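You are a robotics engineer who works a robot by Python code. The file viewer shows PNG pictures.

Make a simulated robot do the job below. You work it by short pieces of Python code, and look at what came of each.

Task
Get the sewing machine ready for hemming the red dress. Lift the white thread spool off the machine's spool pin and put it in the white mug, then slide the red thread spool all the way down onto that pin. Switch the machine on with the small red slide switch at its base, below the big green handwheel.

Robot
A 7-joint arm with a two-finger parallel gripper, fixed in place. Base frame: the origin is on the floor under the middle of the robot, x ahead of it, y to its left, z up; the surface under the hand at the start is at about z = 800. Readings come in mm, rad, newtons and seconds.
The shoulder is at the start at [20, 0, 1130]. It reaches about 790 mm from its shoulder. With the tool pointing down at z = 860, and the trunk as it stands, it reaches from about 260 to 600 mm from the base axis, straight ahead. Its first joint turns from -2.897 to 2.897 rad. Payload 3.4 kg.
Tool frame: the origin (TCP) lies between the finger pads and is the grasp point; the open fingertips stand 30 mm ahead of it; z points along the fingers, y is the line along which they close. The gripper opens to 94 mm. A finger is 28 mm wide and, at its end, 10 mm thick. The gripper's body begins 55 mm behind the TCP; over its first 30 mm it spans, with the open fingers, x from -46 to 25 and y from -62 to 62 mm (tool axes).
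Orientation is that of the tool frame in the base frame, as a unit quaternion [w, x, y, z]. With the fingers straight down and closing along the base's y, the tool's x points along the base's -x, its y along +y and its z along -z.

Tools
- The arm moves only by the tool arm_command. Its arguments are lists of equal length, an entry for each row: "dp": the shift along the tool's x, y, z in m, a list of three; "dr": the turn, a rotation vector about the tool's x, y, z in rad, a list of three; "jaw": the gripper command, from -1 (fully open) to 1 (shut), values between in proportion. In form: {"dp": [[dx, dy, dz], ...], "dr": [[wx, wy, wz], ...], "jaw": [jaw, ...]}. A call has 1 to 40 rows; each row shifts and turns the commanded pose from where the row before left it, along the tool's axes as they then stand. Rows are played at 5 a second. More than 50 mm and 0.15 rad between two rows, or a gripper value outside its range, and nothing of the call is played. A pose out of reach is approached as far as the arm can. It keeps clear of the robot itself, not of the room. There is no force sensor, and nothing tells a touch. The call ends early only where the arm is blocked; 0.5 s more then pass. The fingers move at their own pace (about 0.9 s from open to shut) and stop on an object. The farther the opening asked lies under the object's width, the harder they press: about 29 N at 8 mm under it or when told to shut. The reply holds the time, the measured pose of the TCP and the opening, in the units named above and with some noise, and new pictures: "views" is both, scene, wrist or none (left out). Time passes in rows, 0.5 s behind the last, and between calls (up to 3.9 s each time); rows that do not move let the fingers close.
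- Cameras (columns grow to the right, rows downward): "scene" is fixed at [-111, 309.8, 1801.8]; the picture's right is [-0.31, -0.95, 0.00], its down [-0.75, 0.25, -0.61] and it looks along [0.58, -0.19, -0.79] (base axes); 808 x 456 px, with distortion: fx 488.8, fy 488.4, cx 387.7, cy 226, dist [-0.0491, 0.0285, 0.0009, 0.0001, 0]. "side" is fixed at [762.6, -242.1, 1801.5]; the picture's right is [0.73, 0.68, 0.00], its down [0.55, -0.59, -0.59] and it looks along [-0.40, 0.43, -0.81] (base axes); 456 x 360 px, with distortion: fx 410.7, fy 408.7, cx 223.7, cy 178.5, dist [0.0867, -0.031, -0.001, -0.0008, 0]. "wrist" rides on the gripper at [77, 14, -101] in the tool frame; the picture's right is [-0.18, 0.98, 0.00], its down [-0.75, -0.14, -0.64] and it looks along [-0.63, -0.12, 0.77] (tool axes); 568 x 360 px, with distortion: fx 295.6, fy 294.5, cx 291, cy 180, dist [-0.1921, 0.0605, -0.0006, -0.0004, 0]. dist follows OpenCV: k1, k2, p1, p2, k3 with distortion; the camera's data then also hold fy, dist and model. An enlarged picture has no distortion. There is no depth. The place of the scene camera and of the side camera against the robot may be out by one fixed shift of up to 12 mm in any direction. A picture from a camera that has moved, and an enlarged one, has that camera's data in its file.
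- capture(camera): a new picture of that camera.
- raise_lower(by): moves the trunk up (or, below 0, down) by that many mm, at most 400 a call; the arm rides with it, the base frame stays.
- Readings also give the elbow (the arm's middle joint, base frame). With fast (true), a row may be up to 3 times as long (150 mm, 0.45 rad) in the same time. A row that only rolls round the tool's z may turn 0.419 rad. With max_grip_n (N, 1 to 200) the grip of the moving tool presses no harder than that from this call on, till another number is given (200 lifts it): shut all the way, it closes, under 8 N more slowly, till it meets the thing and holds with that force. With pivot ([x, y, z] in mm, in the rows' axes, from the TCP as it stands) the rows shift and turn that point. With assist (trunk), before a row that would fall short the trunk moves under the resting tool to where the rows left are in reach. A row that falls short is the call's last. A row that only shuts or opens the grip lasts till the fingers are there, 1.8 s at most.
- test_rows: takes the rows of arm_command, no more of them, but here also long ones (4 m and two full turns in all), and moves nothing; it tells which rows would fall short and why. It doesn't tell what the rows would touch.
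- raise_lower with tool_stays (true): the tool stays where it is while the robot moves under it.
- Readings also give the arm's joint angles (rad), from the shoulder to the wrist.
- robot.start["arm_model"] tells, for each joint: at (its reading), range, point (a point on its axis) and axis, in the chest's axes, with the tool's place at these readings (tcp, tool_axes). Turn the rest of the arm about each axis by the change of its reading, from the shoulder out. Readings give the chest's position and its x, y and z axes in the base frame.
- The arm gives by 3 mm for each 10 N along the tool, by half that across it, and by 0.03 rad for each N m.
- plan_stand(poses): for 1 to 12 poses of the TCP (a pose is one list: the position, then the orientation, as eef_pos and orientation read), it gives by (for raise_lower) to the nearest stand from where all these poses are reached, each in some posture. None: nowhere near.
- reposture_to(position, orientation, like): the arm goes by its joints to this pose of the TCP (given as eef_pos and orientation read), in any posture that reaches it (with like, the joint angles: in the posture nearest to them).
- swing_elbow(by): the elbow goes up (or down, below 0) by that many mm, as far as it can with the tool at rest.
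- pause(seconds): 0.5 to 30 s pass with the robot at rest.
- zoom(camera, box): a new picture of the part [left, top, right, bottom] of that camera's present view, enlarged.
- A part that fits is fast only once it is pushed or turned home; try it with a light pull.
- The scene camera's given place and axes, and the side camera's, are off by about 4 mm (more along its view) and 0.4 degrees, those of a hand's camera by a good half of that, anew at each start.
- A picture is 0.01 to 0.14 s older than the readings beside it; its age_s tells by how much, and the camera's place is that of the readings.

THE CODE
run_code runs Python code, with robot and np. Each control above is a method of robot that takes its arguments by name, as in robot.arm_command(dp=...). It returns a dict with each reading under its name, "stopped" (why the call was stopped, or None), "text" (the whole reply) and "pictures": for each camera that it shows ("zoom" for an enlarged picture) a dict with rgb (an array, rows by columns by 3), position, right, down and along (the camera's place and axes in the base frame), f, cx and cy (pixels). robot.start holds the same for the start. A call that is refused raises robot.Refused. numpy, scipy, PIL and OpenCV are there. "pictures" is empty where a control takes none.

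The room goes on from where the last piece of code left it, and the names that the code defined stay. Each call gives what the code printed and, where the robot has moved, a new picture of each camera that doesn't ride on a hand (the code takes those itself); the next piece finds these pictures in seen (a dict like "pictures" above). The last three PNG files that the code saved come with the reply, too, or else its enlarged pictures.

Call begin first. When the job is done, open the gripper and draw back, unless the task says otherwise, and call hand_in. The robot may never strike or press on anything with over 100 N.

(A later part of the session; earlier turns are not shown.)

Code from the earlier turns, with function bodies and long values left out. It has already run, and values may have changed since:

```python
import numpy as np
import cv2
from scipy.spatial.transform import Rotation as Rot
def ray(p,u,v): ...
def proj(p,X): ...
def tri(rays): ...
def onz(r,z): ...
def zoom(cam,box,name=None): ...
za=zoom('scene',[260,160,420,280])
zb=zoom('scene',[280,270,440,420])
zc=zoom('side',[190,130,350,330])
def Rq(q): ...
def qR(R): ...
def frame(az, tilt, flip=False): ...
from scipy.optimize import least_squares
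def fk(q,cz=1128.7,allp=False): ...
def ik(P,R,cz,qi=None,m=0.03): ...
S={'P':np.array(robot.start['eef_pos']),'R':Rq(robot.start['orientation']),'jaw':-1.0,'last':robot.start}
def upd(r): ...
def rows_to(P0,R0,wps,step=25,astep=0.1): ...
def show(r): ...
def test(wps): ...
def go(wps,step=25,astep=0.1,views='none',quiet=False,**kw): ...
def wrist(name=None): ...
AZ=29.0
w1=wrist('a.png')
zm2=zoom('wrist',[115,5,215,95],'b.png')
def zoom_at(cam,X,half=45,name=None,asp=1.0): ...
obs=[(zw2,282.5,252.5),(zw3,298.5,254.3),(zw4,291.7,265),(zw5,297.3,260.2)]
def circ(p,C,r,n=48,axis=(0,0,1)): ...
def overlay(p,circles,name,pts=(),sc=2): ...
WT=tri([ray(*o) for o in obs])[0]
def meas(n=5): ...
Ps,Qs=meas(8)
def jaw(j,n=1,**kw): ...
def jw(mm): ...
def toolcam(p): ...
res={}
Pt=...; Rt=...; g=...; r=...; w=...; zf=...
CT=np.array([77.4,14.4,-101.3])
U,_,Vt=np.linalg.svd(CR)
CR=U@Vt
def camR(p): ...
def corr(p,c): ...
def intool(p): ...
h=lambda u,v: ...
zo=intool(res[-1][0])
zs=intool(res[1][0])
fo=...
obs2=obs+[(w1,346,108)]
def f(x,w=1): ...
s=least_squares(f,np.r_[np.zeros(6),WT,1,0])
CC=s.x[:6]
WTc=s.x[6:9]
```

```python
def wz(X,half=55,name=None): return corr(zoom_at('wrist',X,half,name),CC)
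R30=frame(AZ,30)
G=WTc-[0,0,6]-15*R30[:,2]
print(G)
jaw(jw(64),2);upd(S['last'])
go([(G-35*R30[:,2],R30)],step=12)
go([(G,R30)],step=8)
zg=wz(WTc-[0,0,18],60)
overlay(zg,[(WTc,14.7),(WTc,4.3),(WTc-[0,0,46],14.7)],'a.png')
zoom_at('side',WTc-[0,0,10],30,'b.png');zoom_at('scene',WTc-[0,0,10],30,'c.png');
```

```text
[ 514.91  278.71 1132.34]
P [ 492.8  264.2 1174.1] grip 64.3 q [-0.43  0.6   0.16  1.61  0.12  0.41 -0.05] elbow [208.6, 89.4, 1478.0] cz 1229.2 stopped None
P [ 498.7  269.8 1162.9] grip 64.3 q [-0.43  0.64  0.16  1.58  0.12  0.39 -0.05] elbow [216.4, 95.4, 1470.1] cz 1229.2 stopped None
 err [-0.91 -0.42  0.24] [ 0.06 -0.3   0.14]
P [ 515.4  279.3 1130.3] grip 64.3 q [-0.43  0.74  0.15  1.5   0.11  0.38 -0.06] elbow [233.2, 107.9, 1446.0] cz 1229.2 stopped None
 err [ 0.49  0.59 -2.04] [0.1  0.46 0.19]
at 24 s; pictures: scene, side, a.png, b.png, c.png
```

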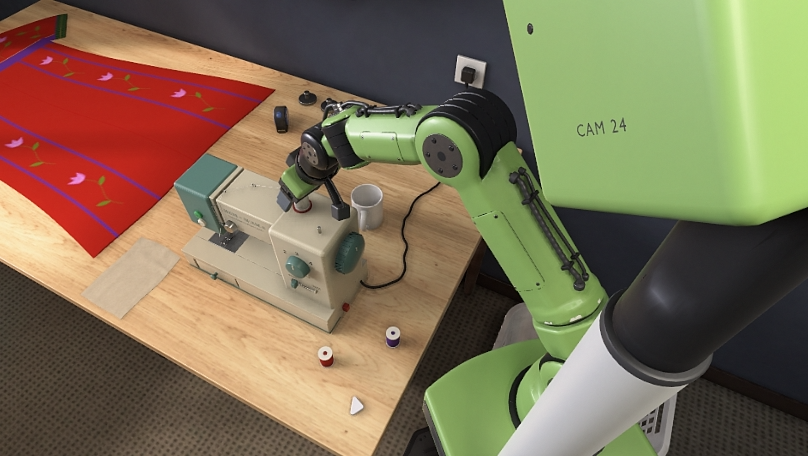

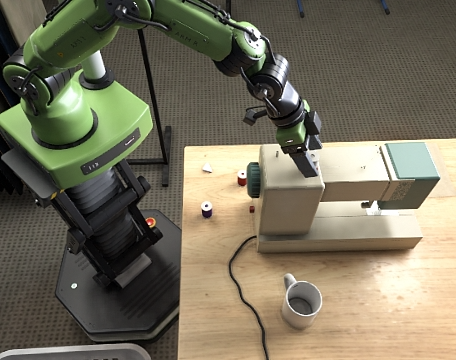

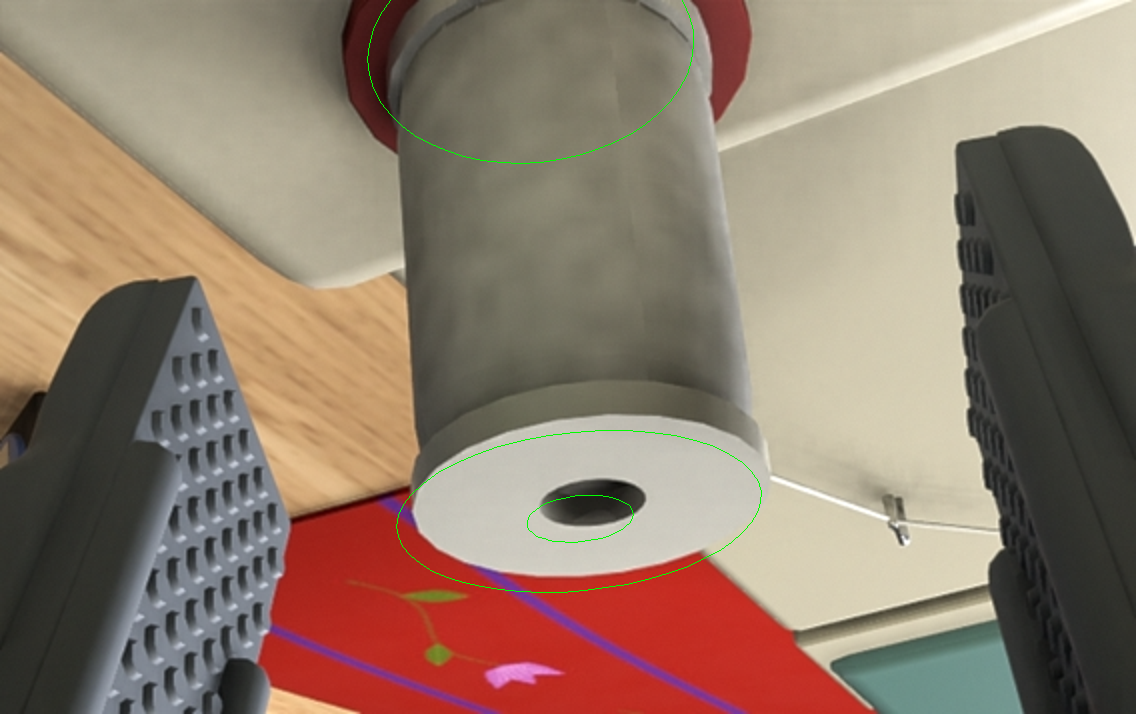

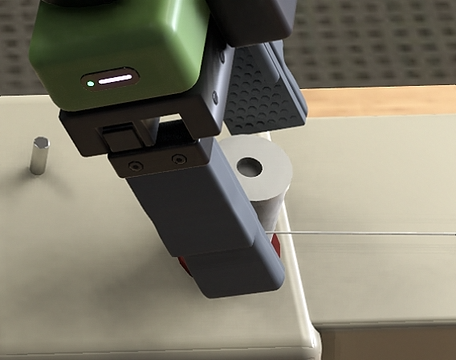

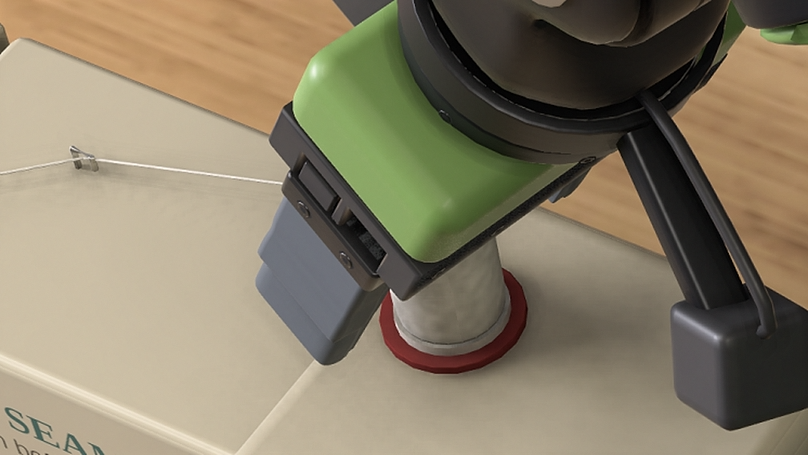

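```python
def tcam(p):
    return corr(intool(p),CC)
zt=tcam(zg)
def fit_circle(p,pts,X0,n0,r=14.7,fixn=True):
    def f(x):
        n=n0 if fixn else Rot.from_rotvec(x[3:6]).apply(n0)
        out=[]
        for u,v in pts:
            o,d=ray(p,u,v);P=o+d*((x[:3]-o)@n)/(d@n);out.append(np.linalg.norm(P-x[:3])-r)
        if not fixn: out+=list(x[3:6]*2)
        return out
    s=least_squares(f,np.r_[X0,np.zeros(0 if fixn else 3)]);return s.x,np.round(s.fun,2)
up=S['R'].T@np.array([0,0,1.])
pts=[h(*a) for a in [(413,510),(770,480),(612,415),(560,577),(470,446),(700,549),(450,554),(730,437)]]
print(fit_circle(zt,pts,np.array([-3,0,10.]),up))
o,d=ray(zt,*h(593,502))
print(o,d,[o+d*t for t in (134,138,142)])
print(S['R'].T@(WTc-S['P']))
```

```text
(array([-4.11, -1.05, 12.64]), array([-0.02,  0.09,  0.04,  0.16,  0.23,  0.04, -0.28, -0.28]))
[  74.73   14.39 -102.68] [-0.56 -0.11  0.82] [array([-0.37, -0.21,  7.33]), array([-2.61, -0.64, 10.61]), array([-4.86, -1.08, 13.9 ])]
[-3.45 -0.33  7.65]
at 24 s; pictures: none, as the robot has not moved
```

```python
def rel(d,dr=(0,0,0),n=1,world=False,views='none',quiet=False,**kw):
    d=np.array(d,float);dr=np.array(dr,float)
    if world: d=S['R'].T@d;dr=S['R'].T@dr
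    r=robot.arm_command(dp=[(d/n/1000).tolist()]*n,dr=[(dr/n).tolist()]*n,jaw=[S['jaw']]*n,views=views,**kw);upd(r)
    if not quiet: show(r)
    if r['stopped']: print(r['text'])
    return r
rel([0,-0.7,0])
jaw(jw(38),2)
r=jaw(1,2,max_grip_n=15);upd(r)
r=robot.pause(seconds=0.5);upd(r);show(r)
PW,RW=S['P'].copy(),S['R'].copy()
zgW=zoom('wrist',[215,40,375,200],'a.png');wW=wrist('b.png')
zoom_at('side',WTc-[0,0,10],30,'c.png');
```

```text
P [ 515.4  278.8 1132.5] grip 64.3 q [-0.43  0.74  0.15  1.5   0.11  0.38 -0.06] elbow [239.2, 105.4, 1441.0] cz 1229.2 stopped None
P [ 515.5  279.2 1132. ] grip 37.7 q [-0.43  0.74  0.15  1.5   0.11  0.38 -0.06] elbow [239.0, 105.2, 1443.3] cz 1229.2 stopped None
P [ 515.3  278.9 1132.6] grip 29.0 q [-0.44  0.74  0.15  1.51  0.12  0.37 -0.06] elbow [235.3, 108.8, 1447.2] cz 1229.2 stopped None
P [ 515.3  279.  1132.6] grip 29.0 q [-0.44  0.74  0.15  1.51  0.12  0.37 -0.06] elbow [235.3, 108.8, 1447.2] cz 1229.2 stopped None
at 27 s; pictures: scene, side, a.png, b.png, c.png
```

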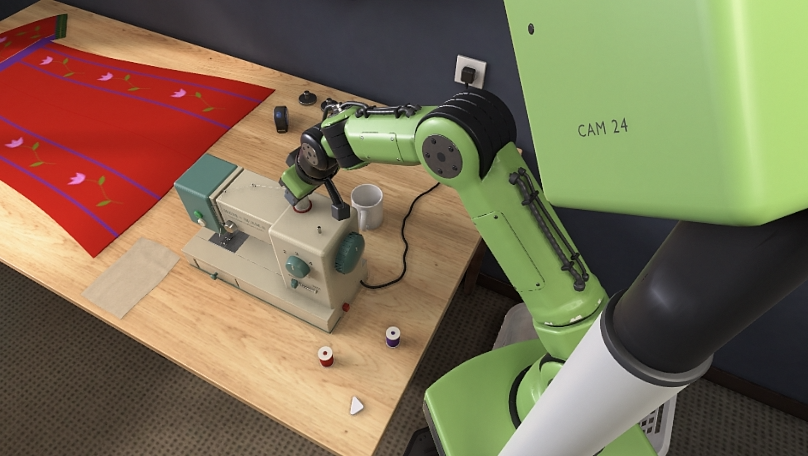

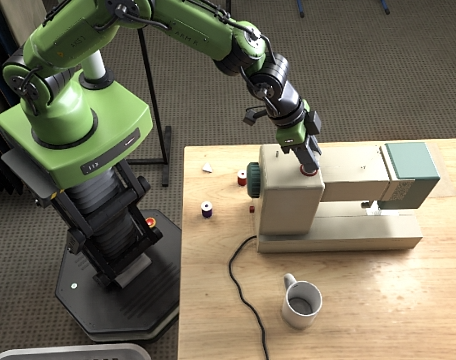

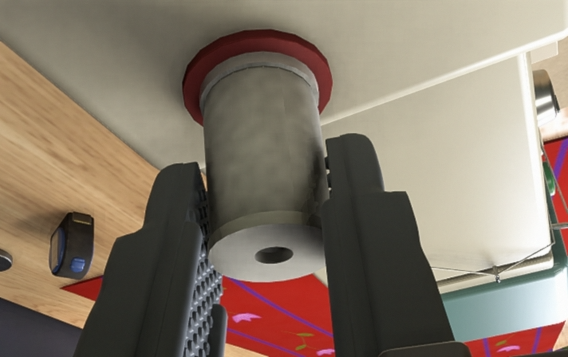

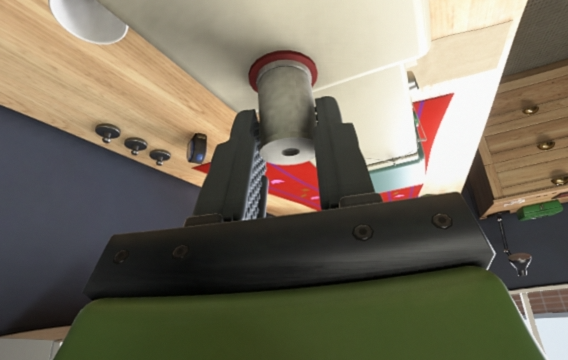

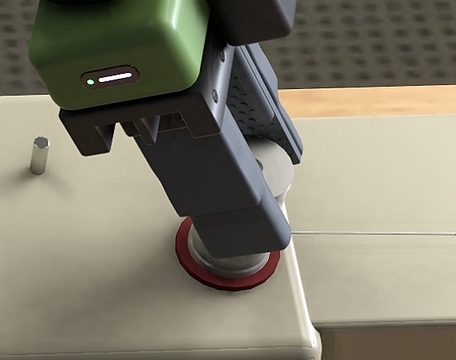

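```python
rel([0,0,20],n=8,world=True)
zl1=zoom('wrist',[215,0,375,200],'a.png')
rel([0,0,32],n=10,world=True)
zl2=zoom('wrist',[215,0,375,200],'b.png')
zoom_at('side',WTc+[0,0,10],35,'c.png');
```

```text
P [ 515.4  278.3 1152.8] grip 29.0 q [-0.44  0.71  0.15  1.49  0.12  0.42 -0.06] elbow [229.6, 100.9, 1452.1] cz 1229.2 stopped None
P [ 514.5  278.4 1184.6] grip 29.0 q [-0.44  0.66  0.15  1.44  0.12  0.52 -0.07] elbow [221.2, 96.2, 1462.1] cz 1229.2 stopped None
at 32 s; pictures: scene, side, a.png, b.png, c.png
```

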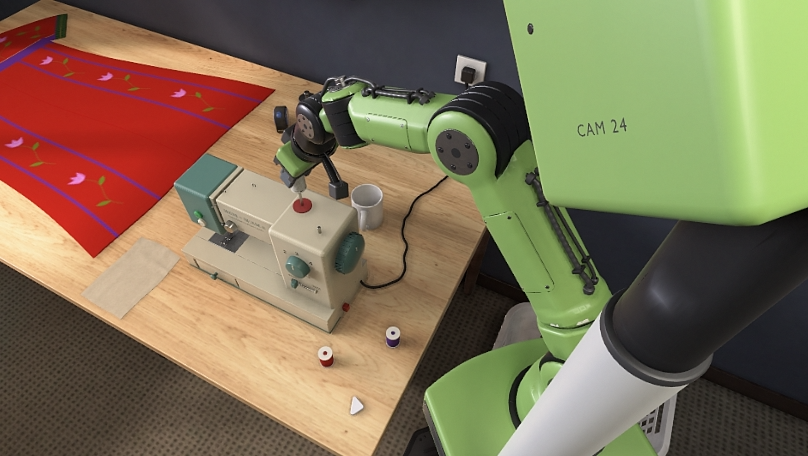

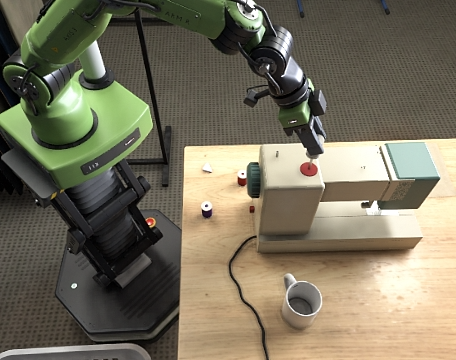

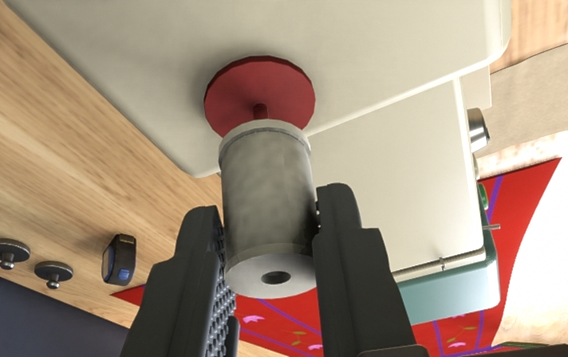

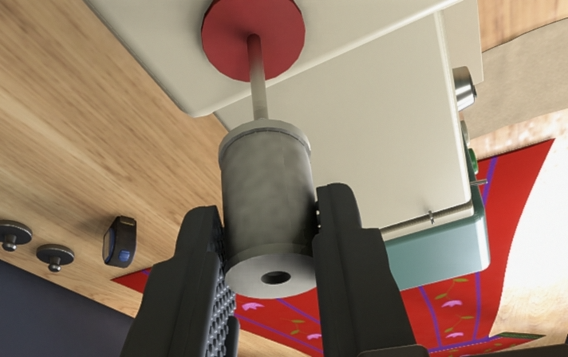

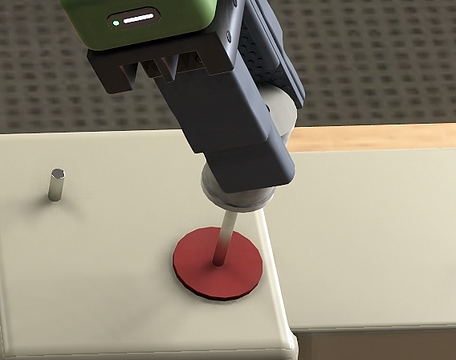

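```python
P52,R52=S['P'].copy(),S['R'].copy()
BS=[285,170,320,215];BD=[292,135,332,185];BW=[235,20,335,175]
ref52={'scene':zoom('scene',BS),'side':zoom('side',BD),'wrist':zoom('wrist',BW)}
rel([0,0,20],n=6,world=True)
P72,R72=S['P'].copy(),S['R'].copy()
ref72={'scene':zoom('scene',BS,'a.png'),'side':zoom('side',BD,'b.png'),'wrist':zoom('wrist',[235,0,335,175],'c.png')}
```

```text
P [ 515.6  278.  1204.3] grip 29.0 q [-0.44  0.64  0.15  1.4   0.12  0.58 -0.07] elbow [216.0, 95.8, 1468.1] cz 1229.2 stopped None
at 33 s; pictures: scene, side, a.png, b.png, c.png
```

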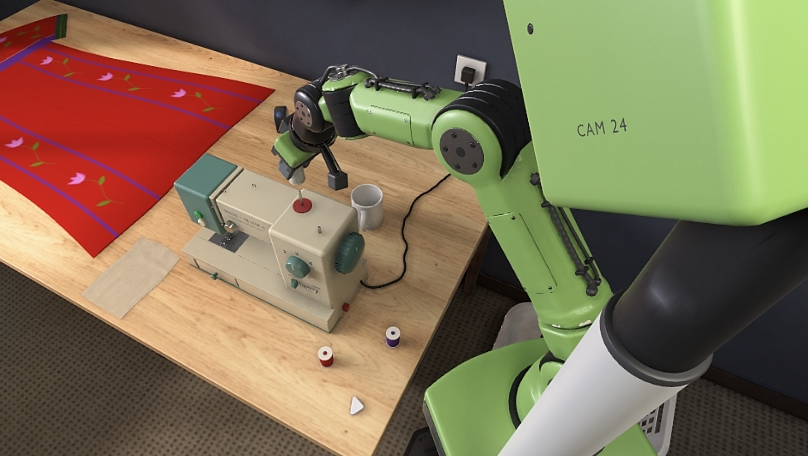

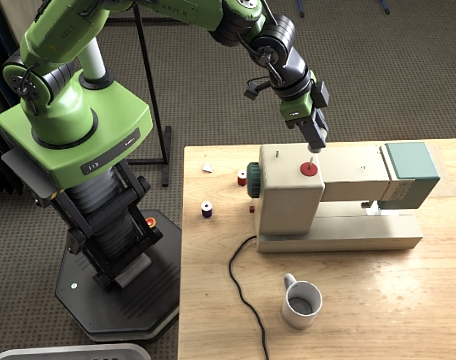

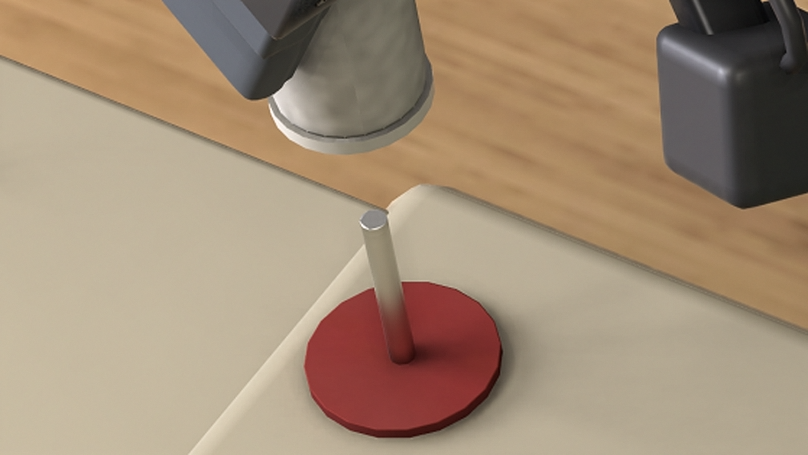

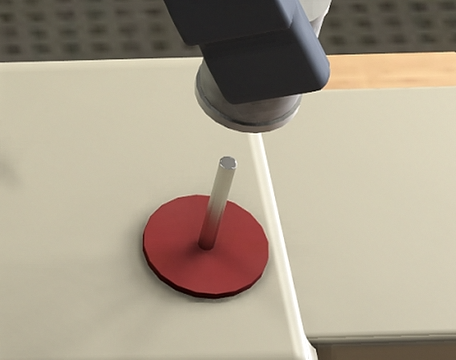

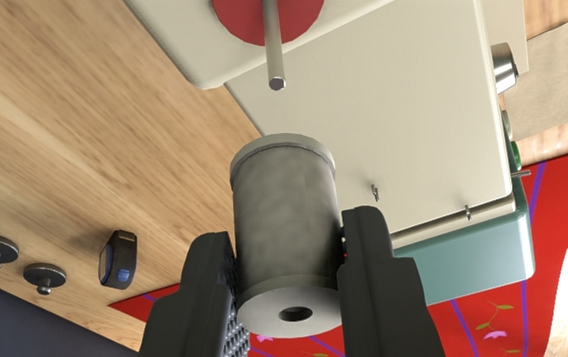

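```python
PINf,e=tri([ray(ref72['scene'],373,219.5),ray(ref72['side'],228,162)]);print('pin top fixed cams',PINf,e)
print('pin foot',tri([ray(ref72['scene'],402,357),ray(ref72['side'],207,244)]))
zw=corr(ref72['wrist'],CC);print('wrist ray',onz(ray(zw,277.5,84),1120),onz(ray(zw,277.5,84),1117))
# mug rim
def fit_rim(views,X0,r0):
    def f(x):
        out=[]
        for p,pts in views:
            for u,v in pts: out.append(np.linalg.norm(onz(ray(p,u,v),x[2])-x[:3])-x[3])
        return out
    s=least_squares(f,np.r_[X0,r0]);return s.x,np.round(s.fun,1)
zm=corr(zm2,CC)
mw=(zm,[(188,195),(250,143),(330,175),(374,250),(315,302),(240,277),(205,157)])
ms=(za,[(446,135),(507,91),(568,130),(505,182),(462,106),(552,165)])
md=(zc,[(257,300),(288,272),(321,304),(290,335)])
print(fit_rim([mw,ms,md],[669,112,898],41));print(fit_rim([mw,ms],[669,112,898],41));print(fit_rim([mw,md],[669,112,898],41))
# machine pillar top corners
for nm,a,c in [('top front-end',(338,355),(212,27)),('top back-end',(462,186),(216,102)),('wheel top',(452,273),(200,88))]:
    print(nm,tri([ray(za,*a),ray(zc,*c)]))
print('base back-end', onz(ray(zc,207,222),805), 'base back far',onz(ray(zc,455,222),805))
print('base front-end', onz(ray(zb,314,191),805))
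```

```text
pin top fixed cams [ 523.66  279.15 1122.52] [3.52, 3.52]
pin foot (array([ 524.02,  279.29, 1082.84]), [3.62, 3.62])
wrist ray [ 522.07  282.34 1120.  ] [ 524.59  283.42 1117.  ]
(array([669.52, 115.95, 891.2 ,  39.94]), array([-4.3, -0.9,  1.6,  4.6,  1.1, -3.5, -2.8, -7. ,  3.5,  8.2, -2.6,
       -2.4,  3.4, -2.9,  1.6,  2.9, -0.6]))
(array([676.29, 113.09, 882.03,  40.5 ]), array([-4.7, -0.4,  2.6,  5.7,  1.5, -3.9, -2.8, -5.9,  4. ,  7.1, -3.7,
       -1.3,  1.9]))
(array([670.9 , 119.68, 888.61,  39.99]), array([ 0.1, -0.1, -1. ,  0.5,  0.1, -0.8,  0.3,  0.1,  0.5, -0.1,  0.5]))
top front-end (array([ 401.56,  266.28, 1078.74]), [0.67, 0.67])
top back-end (array([ 481.64,  180.82, 1080.37]), [0.86, 0.86])
wheel top (array([ 445.44,  196.82, 1058.61]), [1.53, 1.53])
base back-end [502.13 167.81 805.  ] base back far [767.23 416.87 805.  ]
base front-end [380.53 283.38 805.  ]
at 33 s; pictures: none, as the robot has not moved
```

```python
sd=robot.start['pictures']['side'];sc0=robot.start['pictures']['scene']
for uv in [(185,147),(182,250),(178,359),(455,140)]: print('table',onz(ray(sd,*uv),803))
for uv in [(372,455),(440,300),(520,150)]: print('table sc',onz(ray(sc0,*uv),803))
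for z in (950,975):
    print([onz(ray(sd,*uv),z).round() for uv in [(156,133),(158,150),(143,172),(110,190),(75,203),(55,175),(125,110)]])
zoom('side',[0,0,230,200],'a.png')
for az,t in [(10,30),(10,33),(18,33),(18,35),(25,35),(25,37)]:
    for cz in (1030,1080,1130):
        q,e=ik(np.array([664,116,908.]),frame(az,t),cz,qi=[-0.1,1.2,0.1,0.5,0,0.6,0])
        print(az,t,cz,round(e,1),q,fk(q,cz,True)[2][3].round(),fk(q,cz,True)[2][5].round())
```

```text
table [ 94.38 290.05 803.  ]
table [349.1   36.45 803.  ]
table [ 538.31 -153.09  803.  ]
table [695.79 890.1  803.  ]
table sc [110.82 268.76 803.  ]
table sc [383.91  20.13 803.  ]
table sc [ 778.4  -393.98  803.  ]
[array([ 98., 192., 950.]), array([148., 155., 950.]), array([176.,  79., 950.]), array([159., -13., 950.]), array([129., -94., 950.]), array([ 22., -79., 950.]), array([-34., 190., 950.])]
[array([117., 179., 975.]), array([166., 143., 975.]), array([193.,  70., 975.]), array([177., -20., 975.]), array([148., -99., 975.]), array([ 44., -84., 975.]), array([-10., 177., 975.])]
10 30 1030 0.0 [-0.17  1.09  0.04  0.86  0.05  0.66 -0.04] [ 316.   52. 1150.] [ 563.   98. 1086.]
10 30 1080 0.0 [-0.17  1.17  0.05  0.89  0.05  0.56 -0.04] [ 324.   53. 1176.] [ 563.   98. 1086.]
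10 30 1130 0.0 [-0.17  1.26  0.05  0.87  0.05  0.48 -0.04] [ 332.   54. 1195.] [ 563.   98. 1086.]
10 33 1030 0.0 [-0.16  1.05  0.05  0.97  0.05  0.55 -0.04] [ 312.   50. 1160.] [ 554.   97. 1080.]
10 33 1080 0.0 [-0.16  1.14  0.05  0.99  0.05  0.44 -0.04] [ 321.   52. 1185.] [ 554.   97. 1080.]
10 33 1130 0.0 [-0.16  1.24  0.05  0.96  0.05  0.36 -0.04] [ 330.   53. 1204.] [ 554.   97. 1080.]
18 33 1030 0.0 [-0.12  1.06  0.05  0.95 -0.07  0.56 -0.13] [ 315.   38. 1158.] [ 558.   81. 1080.]
18 33 1080 0.0 [-0.12  1.14  0.05  0.97 -0.07  0.46 -0.14] [ 324.   39. 1183.] [ 558.   81. 1080.]
18 33 1130 0.0 [-0.12  1.24  0.04  0.95 -0.07  0.38 -0.14] [ 333.   41. 1202.] [ 558.   81. 1080.]
18 35 1030 0.0 [-0.12  1.04  0.05  1.01 -0.07  0.49 -0.13] [ 312.   36. 1164.] [ 552.   80. 1076.]
18 35 1080 0.0 [-0.12  1.13  0.05  1.03 -0.07  0.39 -0.14] [ 322.   38. 1188.] [ 552.   80. 1076.]
18 35 1130 0.0 [-0.12  1.23  0.04  1.   -0.07  0.31 -0.15] [ 332.   39. 1206.] [ 552.   80. 1076.]
25 35 1030 0.0 [-0.08  1.06  0.05  0.97 -0.17  0.52 -0.21] [ 316.   25. 1158.] [ 557.   66. 1076.]
25 35 1080 0.0 [-0.08  1.14  0.04  0.99 -0.17  0.42 -0.23] [ 325.   26. 1183.] [ 557.   66. 1076.]
25 35 1130 0.0 [-0.08  1.25  0.04  0.96 -0.17  0.35 -0.24] [ 334.   28. 1201.] [ 557.   66. 1076.]
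25 37 1030 0.0 [-0.07  1.04  0.06  1.03 -0.18  0.45 -0.22] [ 314.   23. 1163.] [ 552.   64. 1072.]
25 37 1080 0.0 [-0.07  1.13  0.05  1.04 -0.18  0.35 -0.24] [ 324.   24. 1187.] [ 552.   64. 1072.]
25 37 1130 0.0 [-0.08  1.23  0.04  1.01 -0.18  0.28 -0.25] [ 334.   26. 1204.] [ 552.   64. 1072.]
at 33 s; pictures: a.png
```

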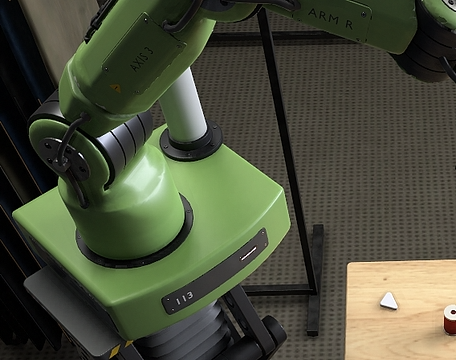

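```python
RM=frame(14,33)
test([([545,200,1205],frame(22,31)),([610,108,1190],RM)])
go([([545,200,1205],frame(22,31)),([610,108,1190],RM)],step=18)
r=robot.raise_lower(by=-130);upd(r);show(r)
MUG=np.array([670,118,891.])
zm3=wz(MUG-[0,0,20],50,'a.png')
test([([640,112,975],RM),([660,116,960],RM),([660,116,905],RM)])
```

```text
every row is in reach
P [ 608.2  108.5 1188.6] grip 29.0 q [-0.12  0.73  0.08  1.31  0.    0.53 -0.08] elbow [258.2, 30.6, 1449.4] cz 1230.9 stopped None
 err [-1.8  0.5 -1.4] [ 0.52  0.17 -0.06]
P [ 609.5  107.8 1059.6] grip 29.0 q [-0.12  0.73  0.07  1.31 -0.    0.53 -0.08] elbow [254.4, 32.3, 1318.5] cz 1099.4 stopped None
every row is in reach
at 39 s; pictures: scene, side, a.png
```

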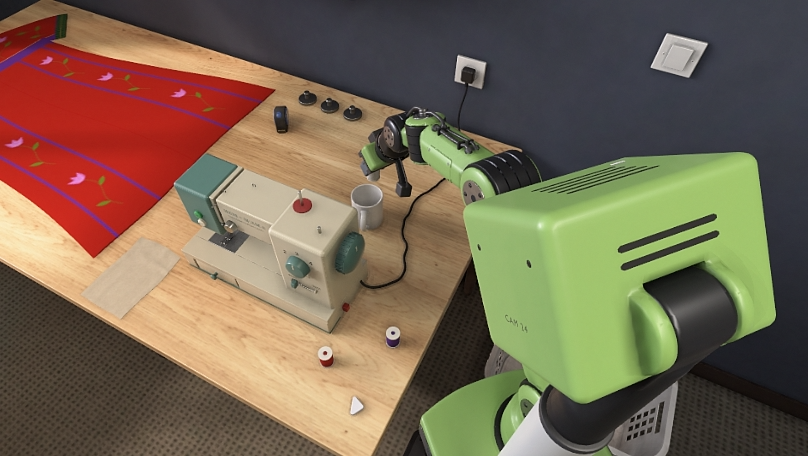

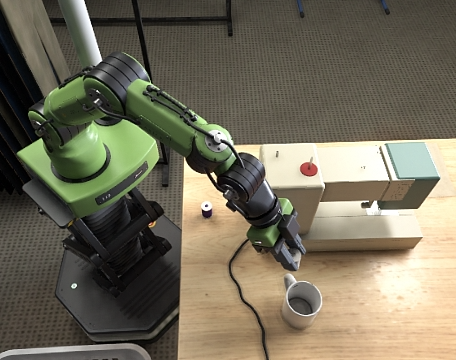

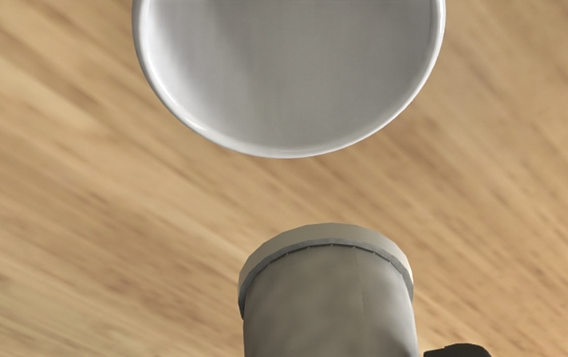

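```python
go([([630,110,990],RM)],step=15)
zm4=wz(MUG-[0,0,5],62)
overlay(zm4,[(MUG,40),(MUG,36)],'a.png')
zs4=zoom('side',[265,255,340,335],'b.png')
```

```text
P [628.8 110.5 989.3] grip 29.0 q [-0.13  0.89  0.07  1.26 -0.    0.41 -0.09] elbow [289.1, 36.5, 1276.0] cz 1099.5 stopped None
 err [-1.2  0.5 -0.7] [ 0.2  -0.12 -0.04]
at 40 s; pictures: scene, side, a.png, b.png
```

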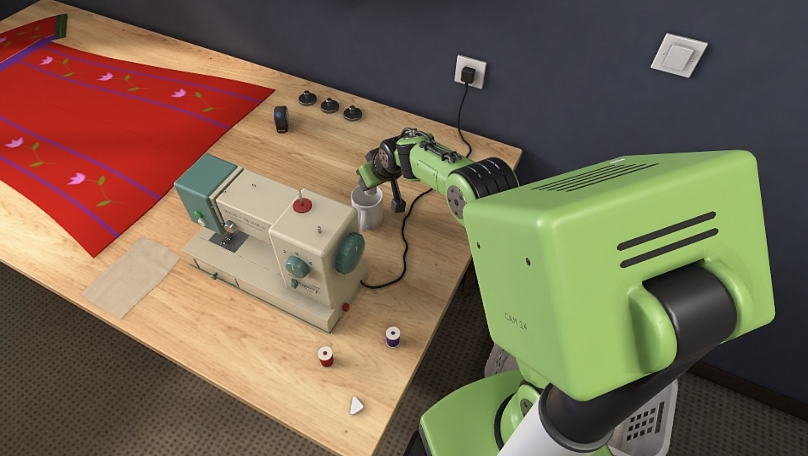

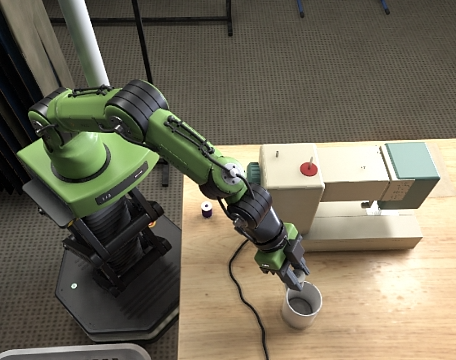

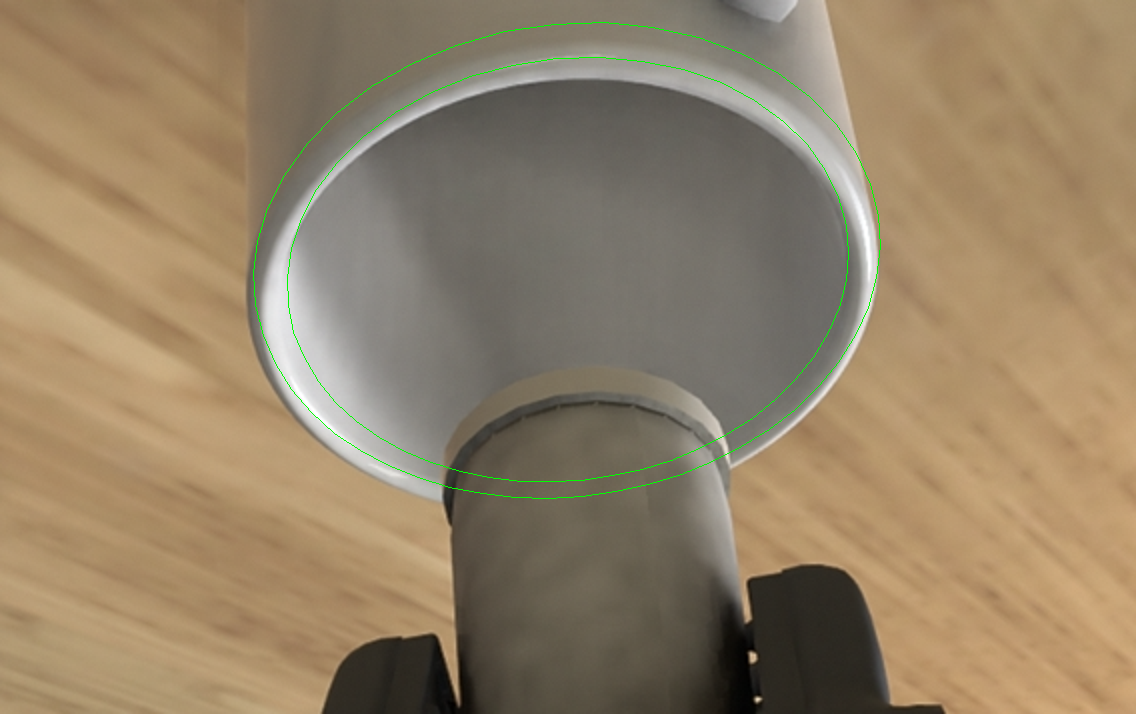

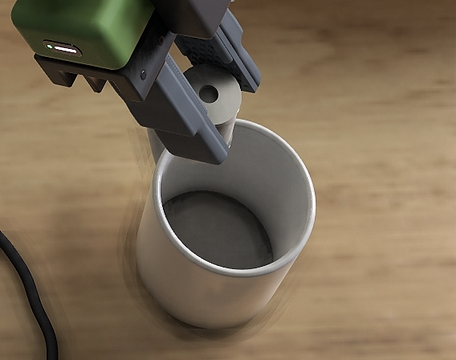

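```python
m4=(zm4,[h(*a) for a in [(247,295),(300,421),(400,488),(877,265),(830,392),(750,455)]])
m3=(zm3,[(132,15),(160,101),(220,145),(285,158),(370,136),(430,72),(446,10)])
md4=(zs4,[(153,190),(316,205),(240,276),(180,250),(295,252),(285,140)])
x,e=fit_rim([m3,m4,mw],[670,118,891],40);print(x,e)
x2,e=fit_rim([m3,m4,mw,md4],[670,118,891],40);print(x2,e)
MUG=x[:3];RO=x[3]
print('near inner rim',np.linalg.norm(onz(ray(zm4,*h(585,78)),MUG[2]+1)[:2]-MUG[:2]))
# floor: from side view
for z in (803,808,813): print(z,[np.linalg.norm(onz(ray(zs4,*uv),z)[:2]-x2[:2]).round(1) for uv in [(205,190),(165,202),(272,247),(250,212)]])
# clearance model
def finger_pts(g):
    P=[]
    for z in np.arange(-55,30.1,1.0):
        wx,th=(14.5,10.5) if z>11 else (17.5,16+max(0,(-z))*0.1)
        for sx in(-1,1):
            for sy in (-1,1):
                P+=[(sx*wx,sy*(g+th),z),(sx*wx,sy*g,z),(sx*wx,sy*(g+th/2),z)]
    for x in np.arange(-14,14.1,2):
        for sy in(-1,1): P+=[(x,sy*(g+10.5),30),(x,sy*(g+16),11)]
    return np.array(P)
ax=np.array([0.5,0,0.866]);top=np.array([-4.1,0,12.6])
sp=np.array([top+ax*s+14.7*(np.cos(t)*np.array([0,1,0])+np.sin(t)*np.cross(ax,[0,1,0])) for s in np.arange(0,47,4.6) for t in np.linspace(0,6.28,24)])
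def clear(P,R,g=17):
    W=P+np.vstack([finger_pts(g),sp])@R.T
    rr=np.linalg.norm(W[:,:2]-MUG[:2],axis=1);dz=np.maximum(W[:,2]-MUG[2],0)
    return (np.hypot(rr-(RO-2),dz)-2).min()
for t in (27,30,33):
    R=frame(12,t);hh=np.array([np.cos(np.radians(12)),np.sin(np.radians(12)),0])
    for hz in (12,15,18,21,24):
        cs=[(round(clear(MUG+hh*a+[0,0,hz],R),1),a) for a in range(-16,5)]
        print(t,hz,max(cs),'spool bottom',round(MUG[2]+hz+(R@(top+46*ax))[2],1))
```

```text
[669.87 118.68 892.48  40.31] [-0.1  0.6  0.6  0.8  0.8 -0.2 -0.4  1.2  1.7  2.  -1.6  0.1  0.1 -2.2
  0.3  0.7  1.7 -1.5 -3.9 -0.7]
[670.22 118.54 892.01  40.42] [-0.3  0.4  0.5  0.8  0.9 -0.1 -0.2  1.   1.6  2.  -1.4  0.4  0.4 -2.3
  0.3  0.7  1.7 -1.5 -4.  -0.8 -0.1 -0.   0.8  0.8 -0.8 -0.7]
near inner rim 35.52093016960537
803 [np.float64(33.6), np.float64(33.9), np.float64(34.6), np.float64(32.8)]
808 [np.float64(31.7), np.float64(33.0), np.float64(33.5), np.float64(30.9)]
813 [np.float64(29.9), np.float64(32.2), np.float64(32.4), np.float64(29.0)]
27 12 (np.float64(-0.5), -2) spool bottom 849.2
27 15 (np.float64(0.1), -3) spool bottom 852.2
27 18 (np.float64(0.5), -15) spool bottom 855.2
27 21 (np.float64(2.3), -14) spool bottom 858.2
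27 24 (np.float64(4.4), -11) spool bottom 861.2
30 12 (np.float64(-0.6), -3) spool bottom 849.6
30 15 (np.float64(-0.2), -4) spool bottom 852.6
30 18 (np.float64(0.2), -16) spool bottom 855.6
30 21 (np.float64(2.0), -15) spool bottom 858.6
30 24 (np.float64(4.0), -6) spool bottom 861.6
33 12 (np.float64(-0.8), -4) spool bottom 850.2
33 15 (np.float64(-0.5), -4) spool bottom 853.2
33 18 (np.float64(0.3), -5) spool bottom 856.2
33 21 (np.float64(1.7), -4) spool bottom 859.2
33 24 (np.float64(3.8), -4) spool bottom 862.2
at 40 s; pictures: none, as the robot has not moved
```

```python
RM=frame(13,31.5);hh=np.array([np.cos(np.radians(13)),np.sin(np.radians(13)),0])
TM=MUG+hh*(-5)+[0,0,23];print(TM,clear(TM,RM))
test([(TM+[0,0,55],RM),(TM,RM)])
go([(TM+[0,0,55],RM)],step=10)
go([(TM+[0,0,16],RM)],step=6)
zm5=wz(MUG+[0,0,5],80)
overlay(zm5,[(MUG,40.3),(MUG,36)],'a.png')
zs4=zoom('side',[265,255,340,335],'b.png');zoom('scene',[340,165,400,235],'c.png');
```

```text
[665.   117.56 915.48] 3.0765486446517265
every row is in reach
P [665.4 117.2 969.8] grip 29.0 q [-0.15  1.07  0.06  0.94  0.02  0.58 -0.08] elbow [315.2, 45.7, 1225.2] cz 1099.5 stopped None
 err [ 0.4  -0.36 -0.68] [-0.09  0.06 -0.01]
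P [664.9 117.2 932.1] grip 29.0 q [-0.15  1.13  0.06  0.96  0.02  0.5  -0.08] elbow [320.6, 51.2, 1205.0] cz 1099.5 stopped None
 err [-0.1  -0.36  0.62] [-0.09  0.06 -0.01]
at 44 s; pictures: scene, side, a.png, b.png, c.png
```

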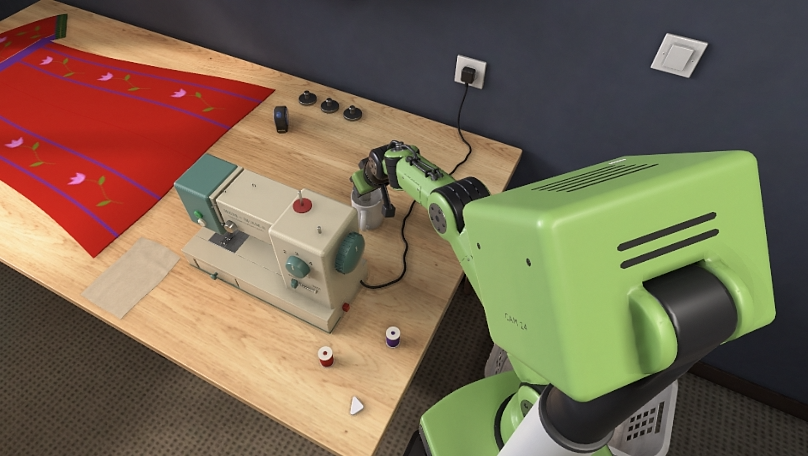

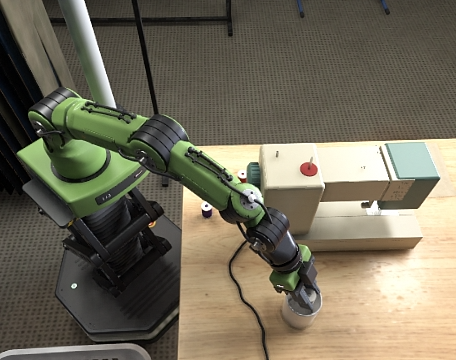

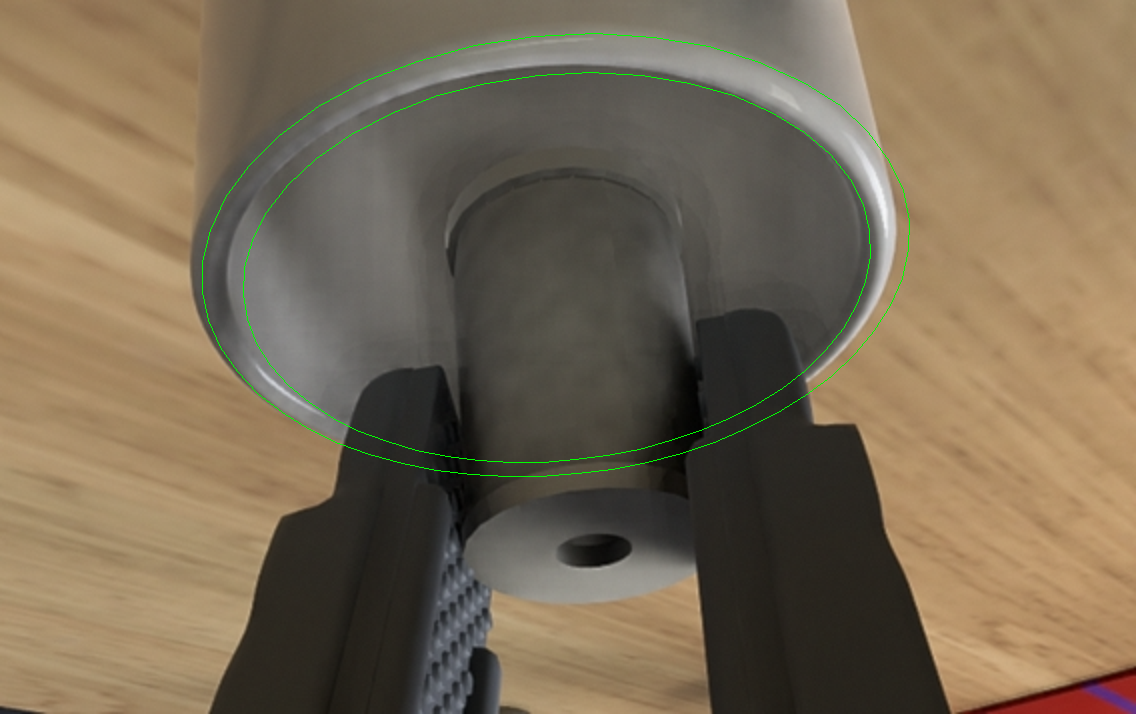

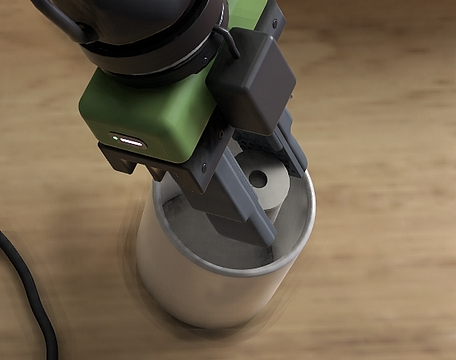

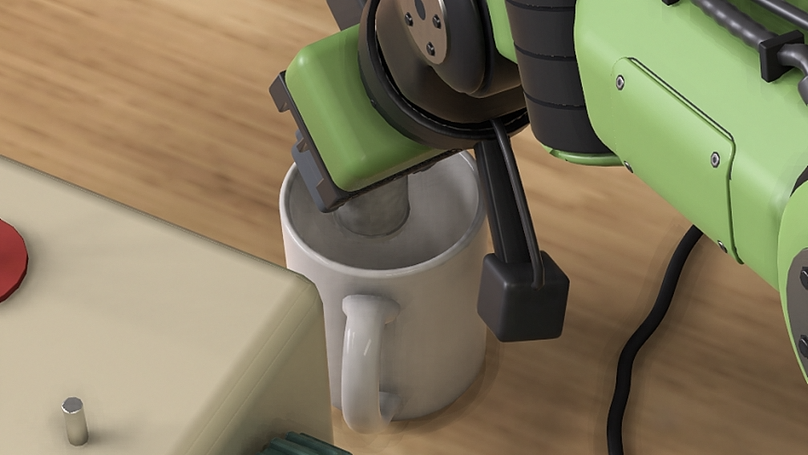

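```python
rel(S['R'].T@np.array([0,0,-17.5])+[0,-1.3,0],n=6)
zm6=wz(MUG+[0,0,5],80)
overlay(zm6,[(MUG,40.3),(MUG,36)],'a.png',sc=1)
r=jaw(jw(34),3)
robot.pause(seconds=0.5)
zoom('wrist',[200,40,380,220],'b.png');zoom('side',[265,255,340,335],'c.png');
```

```text
P [664.6 116.  914.7] grip 29.0 q [-0.15  1.16  0.06  0.97  0.02  0.47 -0.08] elbow [327.6, 47.7, 1198.7] cz 1099.5 stopped None
P [663.8 116.6 914.7] grip 37.8 q [-0.15  1.16  0.05  0.97  0.02  0.46 -0.08] elbow [323.4, 48.5, 1198.1] cz 1099.5 stopped None
at 48 s; pictures: scene, side, a.png, b.png, c.png
```

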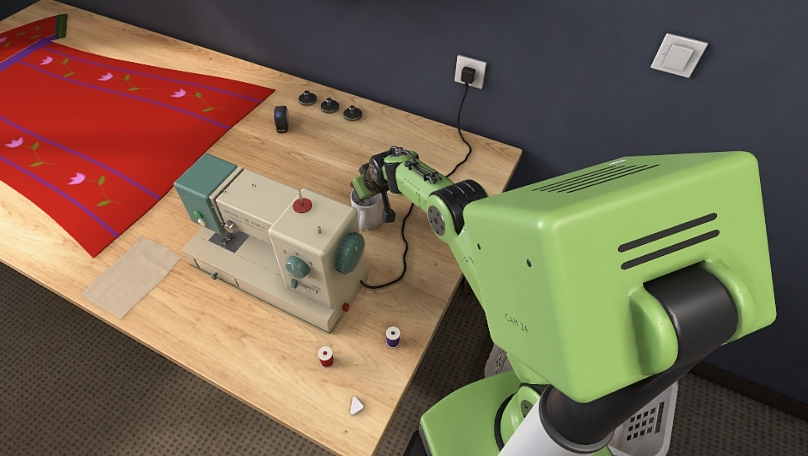

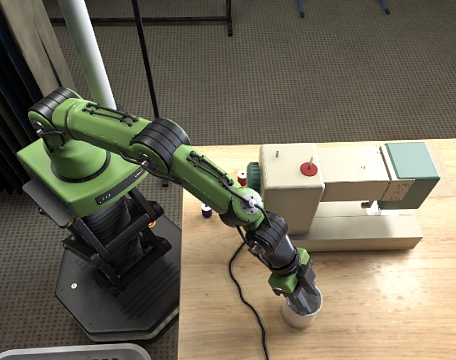

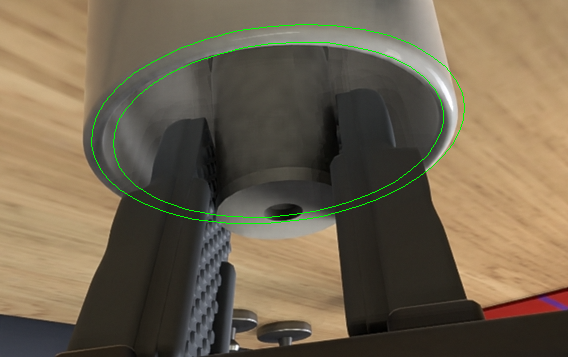

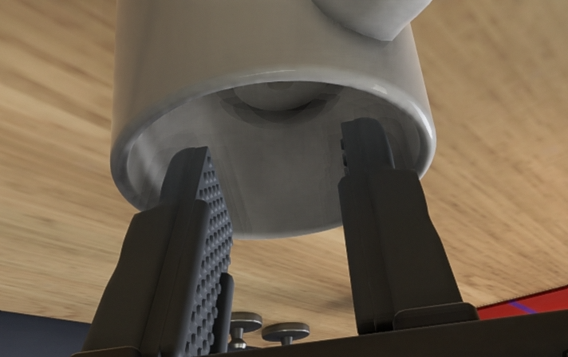

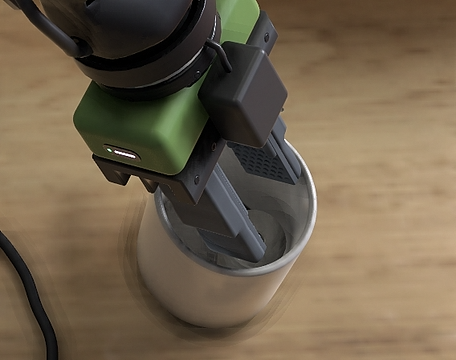

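```python
rel([0,0,45],n=8,world=True)
go([([600,95,1050],RM)],step=18)
zoom('side',[275,270,330,330],'a.png');zoom('scene',[340,170,400,235],'b.png');
```

```text
P [663.9 115.6 959.5] grip 34.5 q [-0.15  1.08  0.05  0.95  0.02  0.56 -0.08] elbow [318.2, 45.7, 1221.2] cz 1099.5 stopped None
P [ 600.3   95.7 1050.4] grip 34.5 q [-0.1   0.71  0.07  1.36 -0.01  0.51 -0.08] elbow [253.7, 25.7, 1322.0] cz 1099.5 stopped None
 err [0.3 0.7 0.4] [ 0.45 -0.21 -0.12]
at 52 s; pictures: scene, side, a.png, b.png
```

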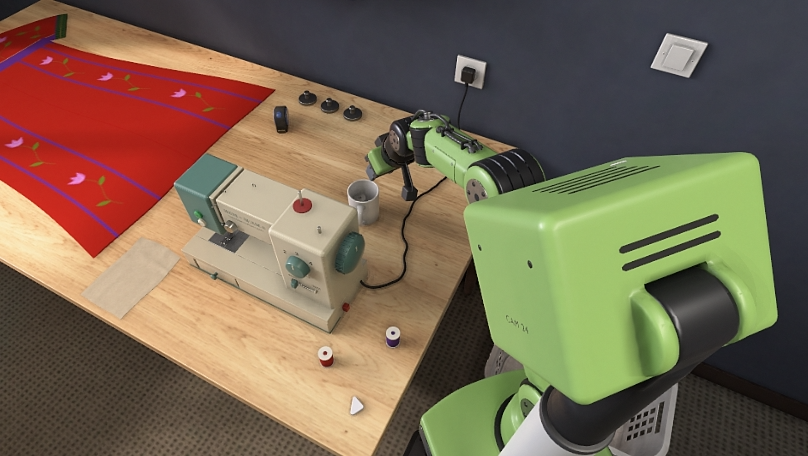

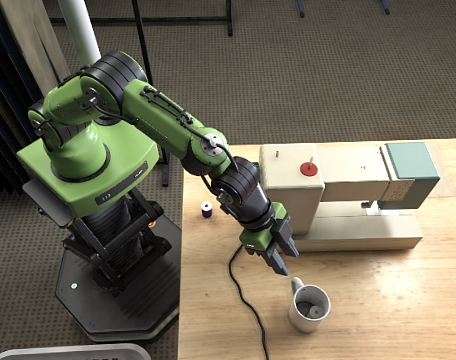

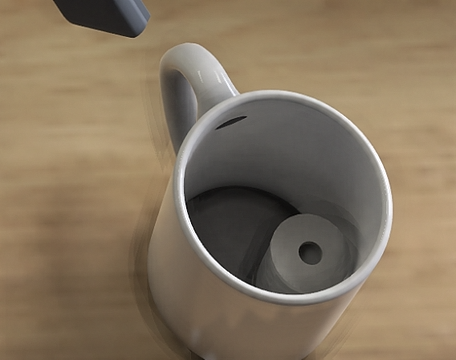

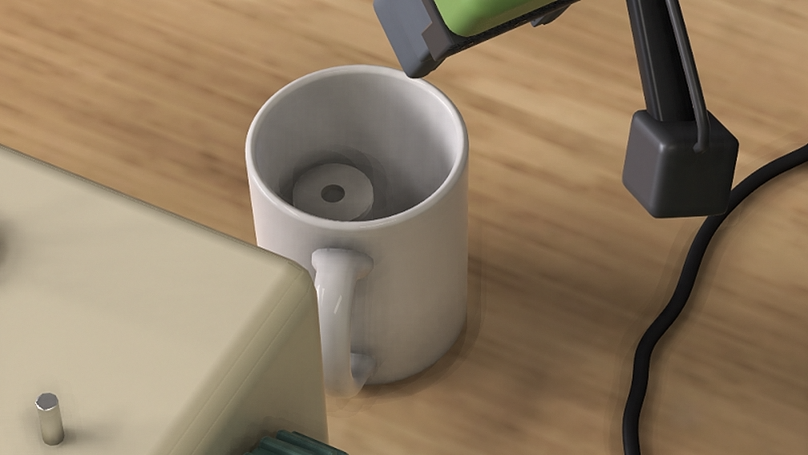

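```python
za1=zoom('side',[275,265,345,340],'a.png')
robot.pause(seconds=3)
za2=zoom('side',[275,265,345,340],'b.png')
d=np.abs(za1['rgb'].astype(int)-za2['rgb'].astype(int)).mean(2);print(d.mean(),(d>25).sum())
g1=cv2.cvtColor(za1['rgb'],cv2.COLOR_RGB2GRAY).astype(np.float32);g2=cv2.cvtColor(za2['rgb'],cv2.COLOR_RGB2GRAY).astype(np.float32)
print(cv2.phaseCorrelate(g1[100:330,120:380],g2[100:330,120:380]))
zmw=wz(MUG+[20,0,-20],70)
overlay(zmw,[(MUG,40.3)],'c.png')
```

```text
1.0703216374269007 0
((0.0023493622245496226, -0.005616213943838488), 0.9896128658012108)
at 55 s; pictures: scene, side, a.png, b.png, c.png
```

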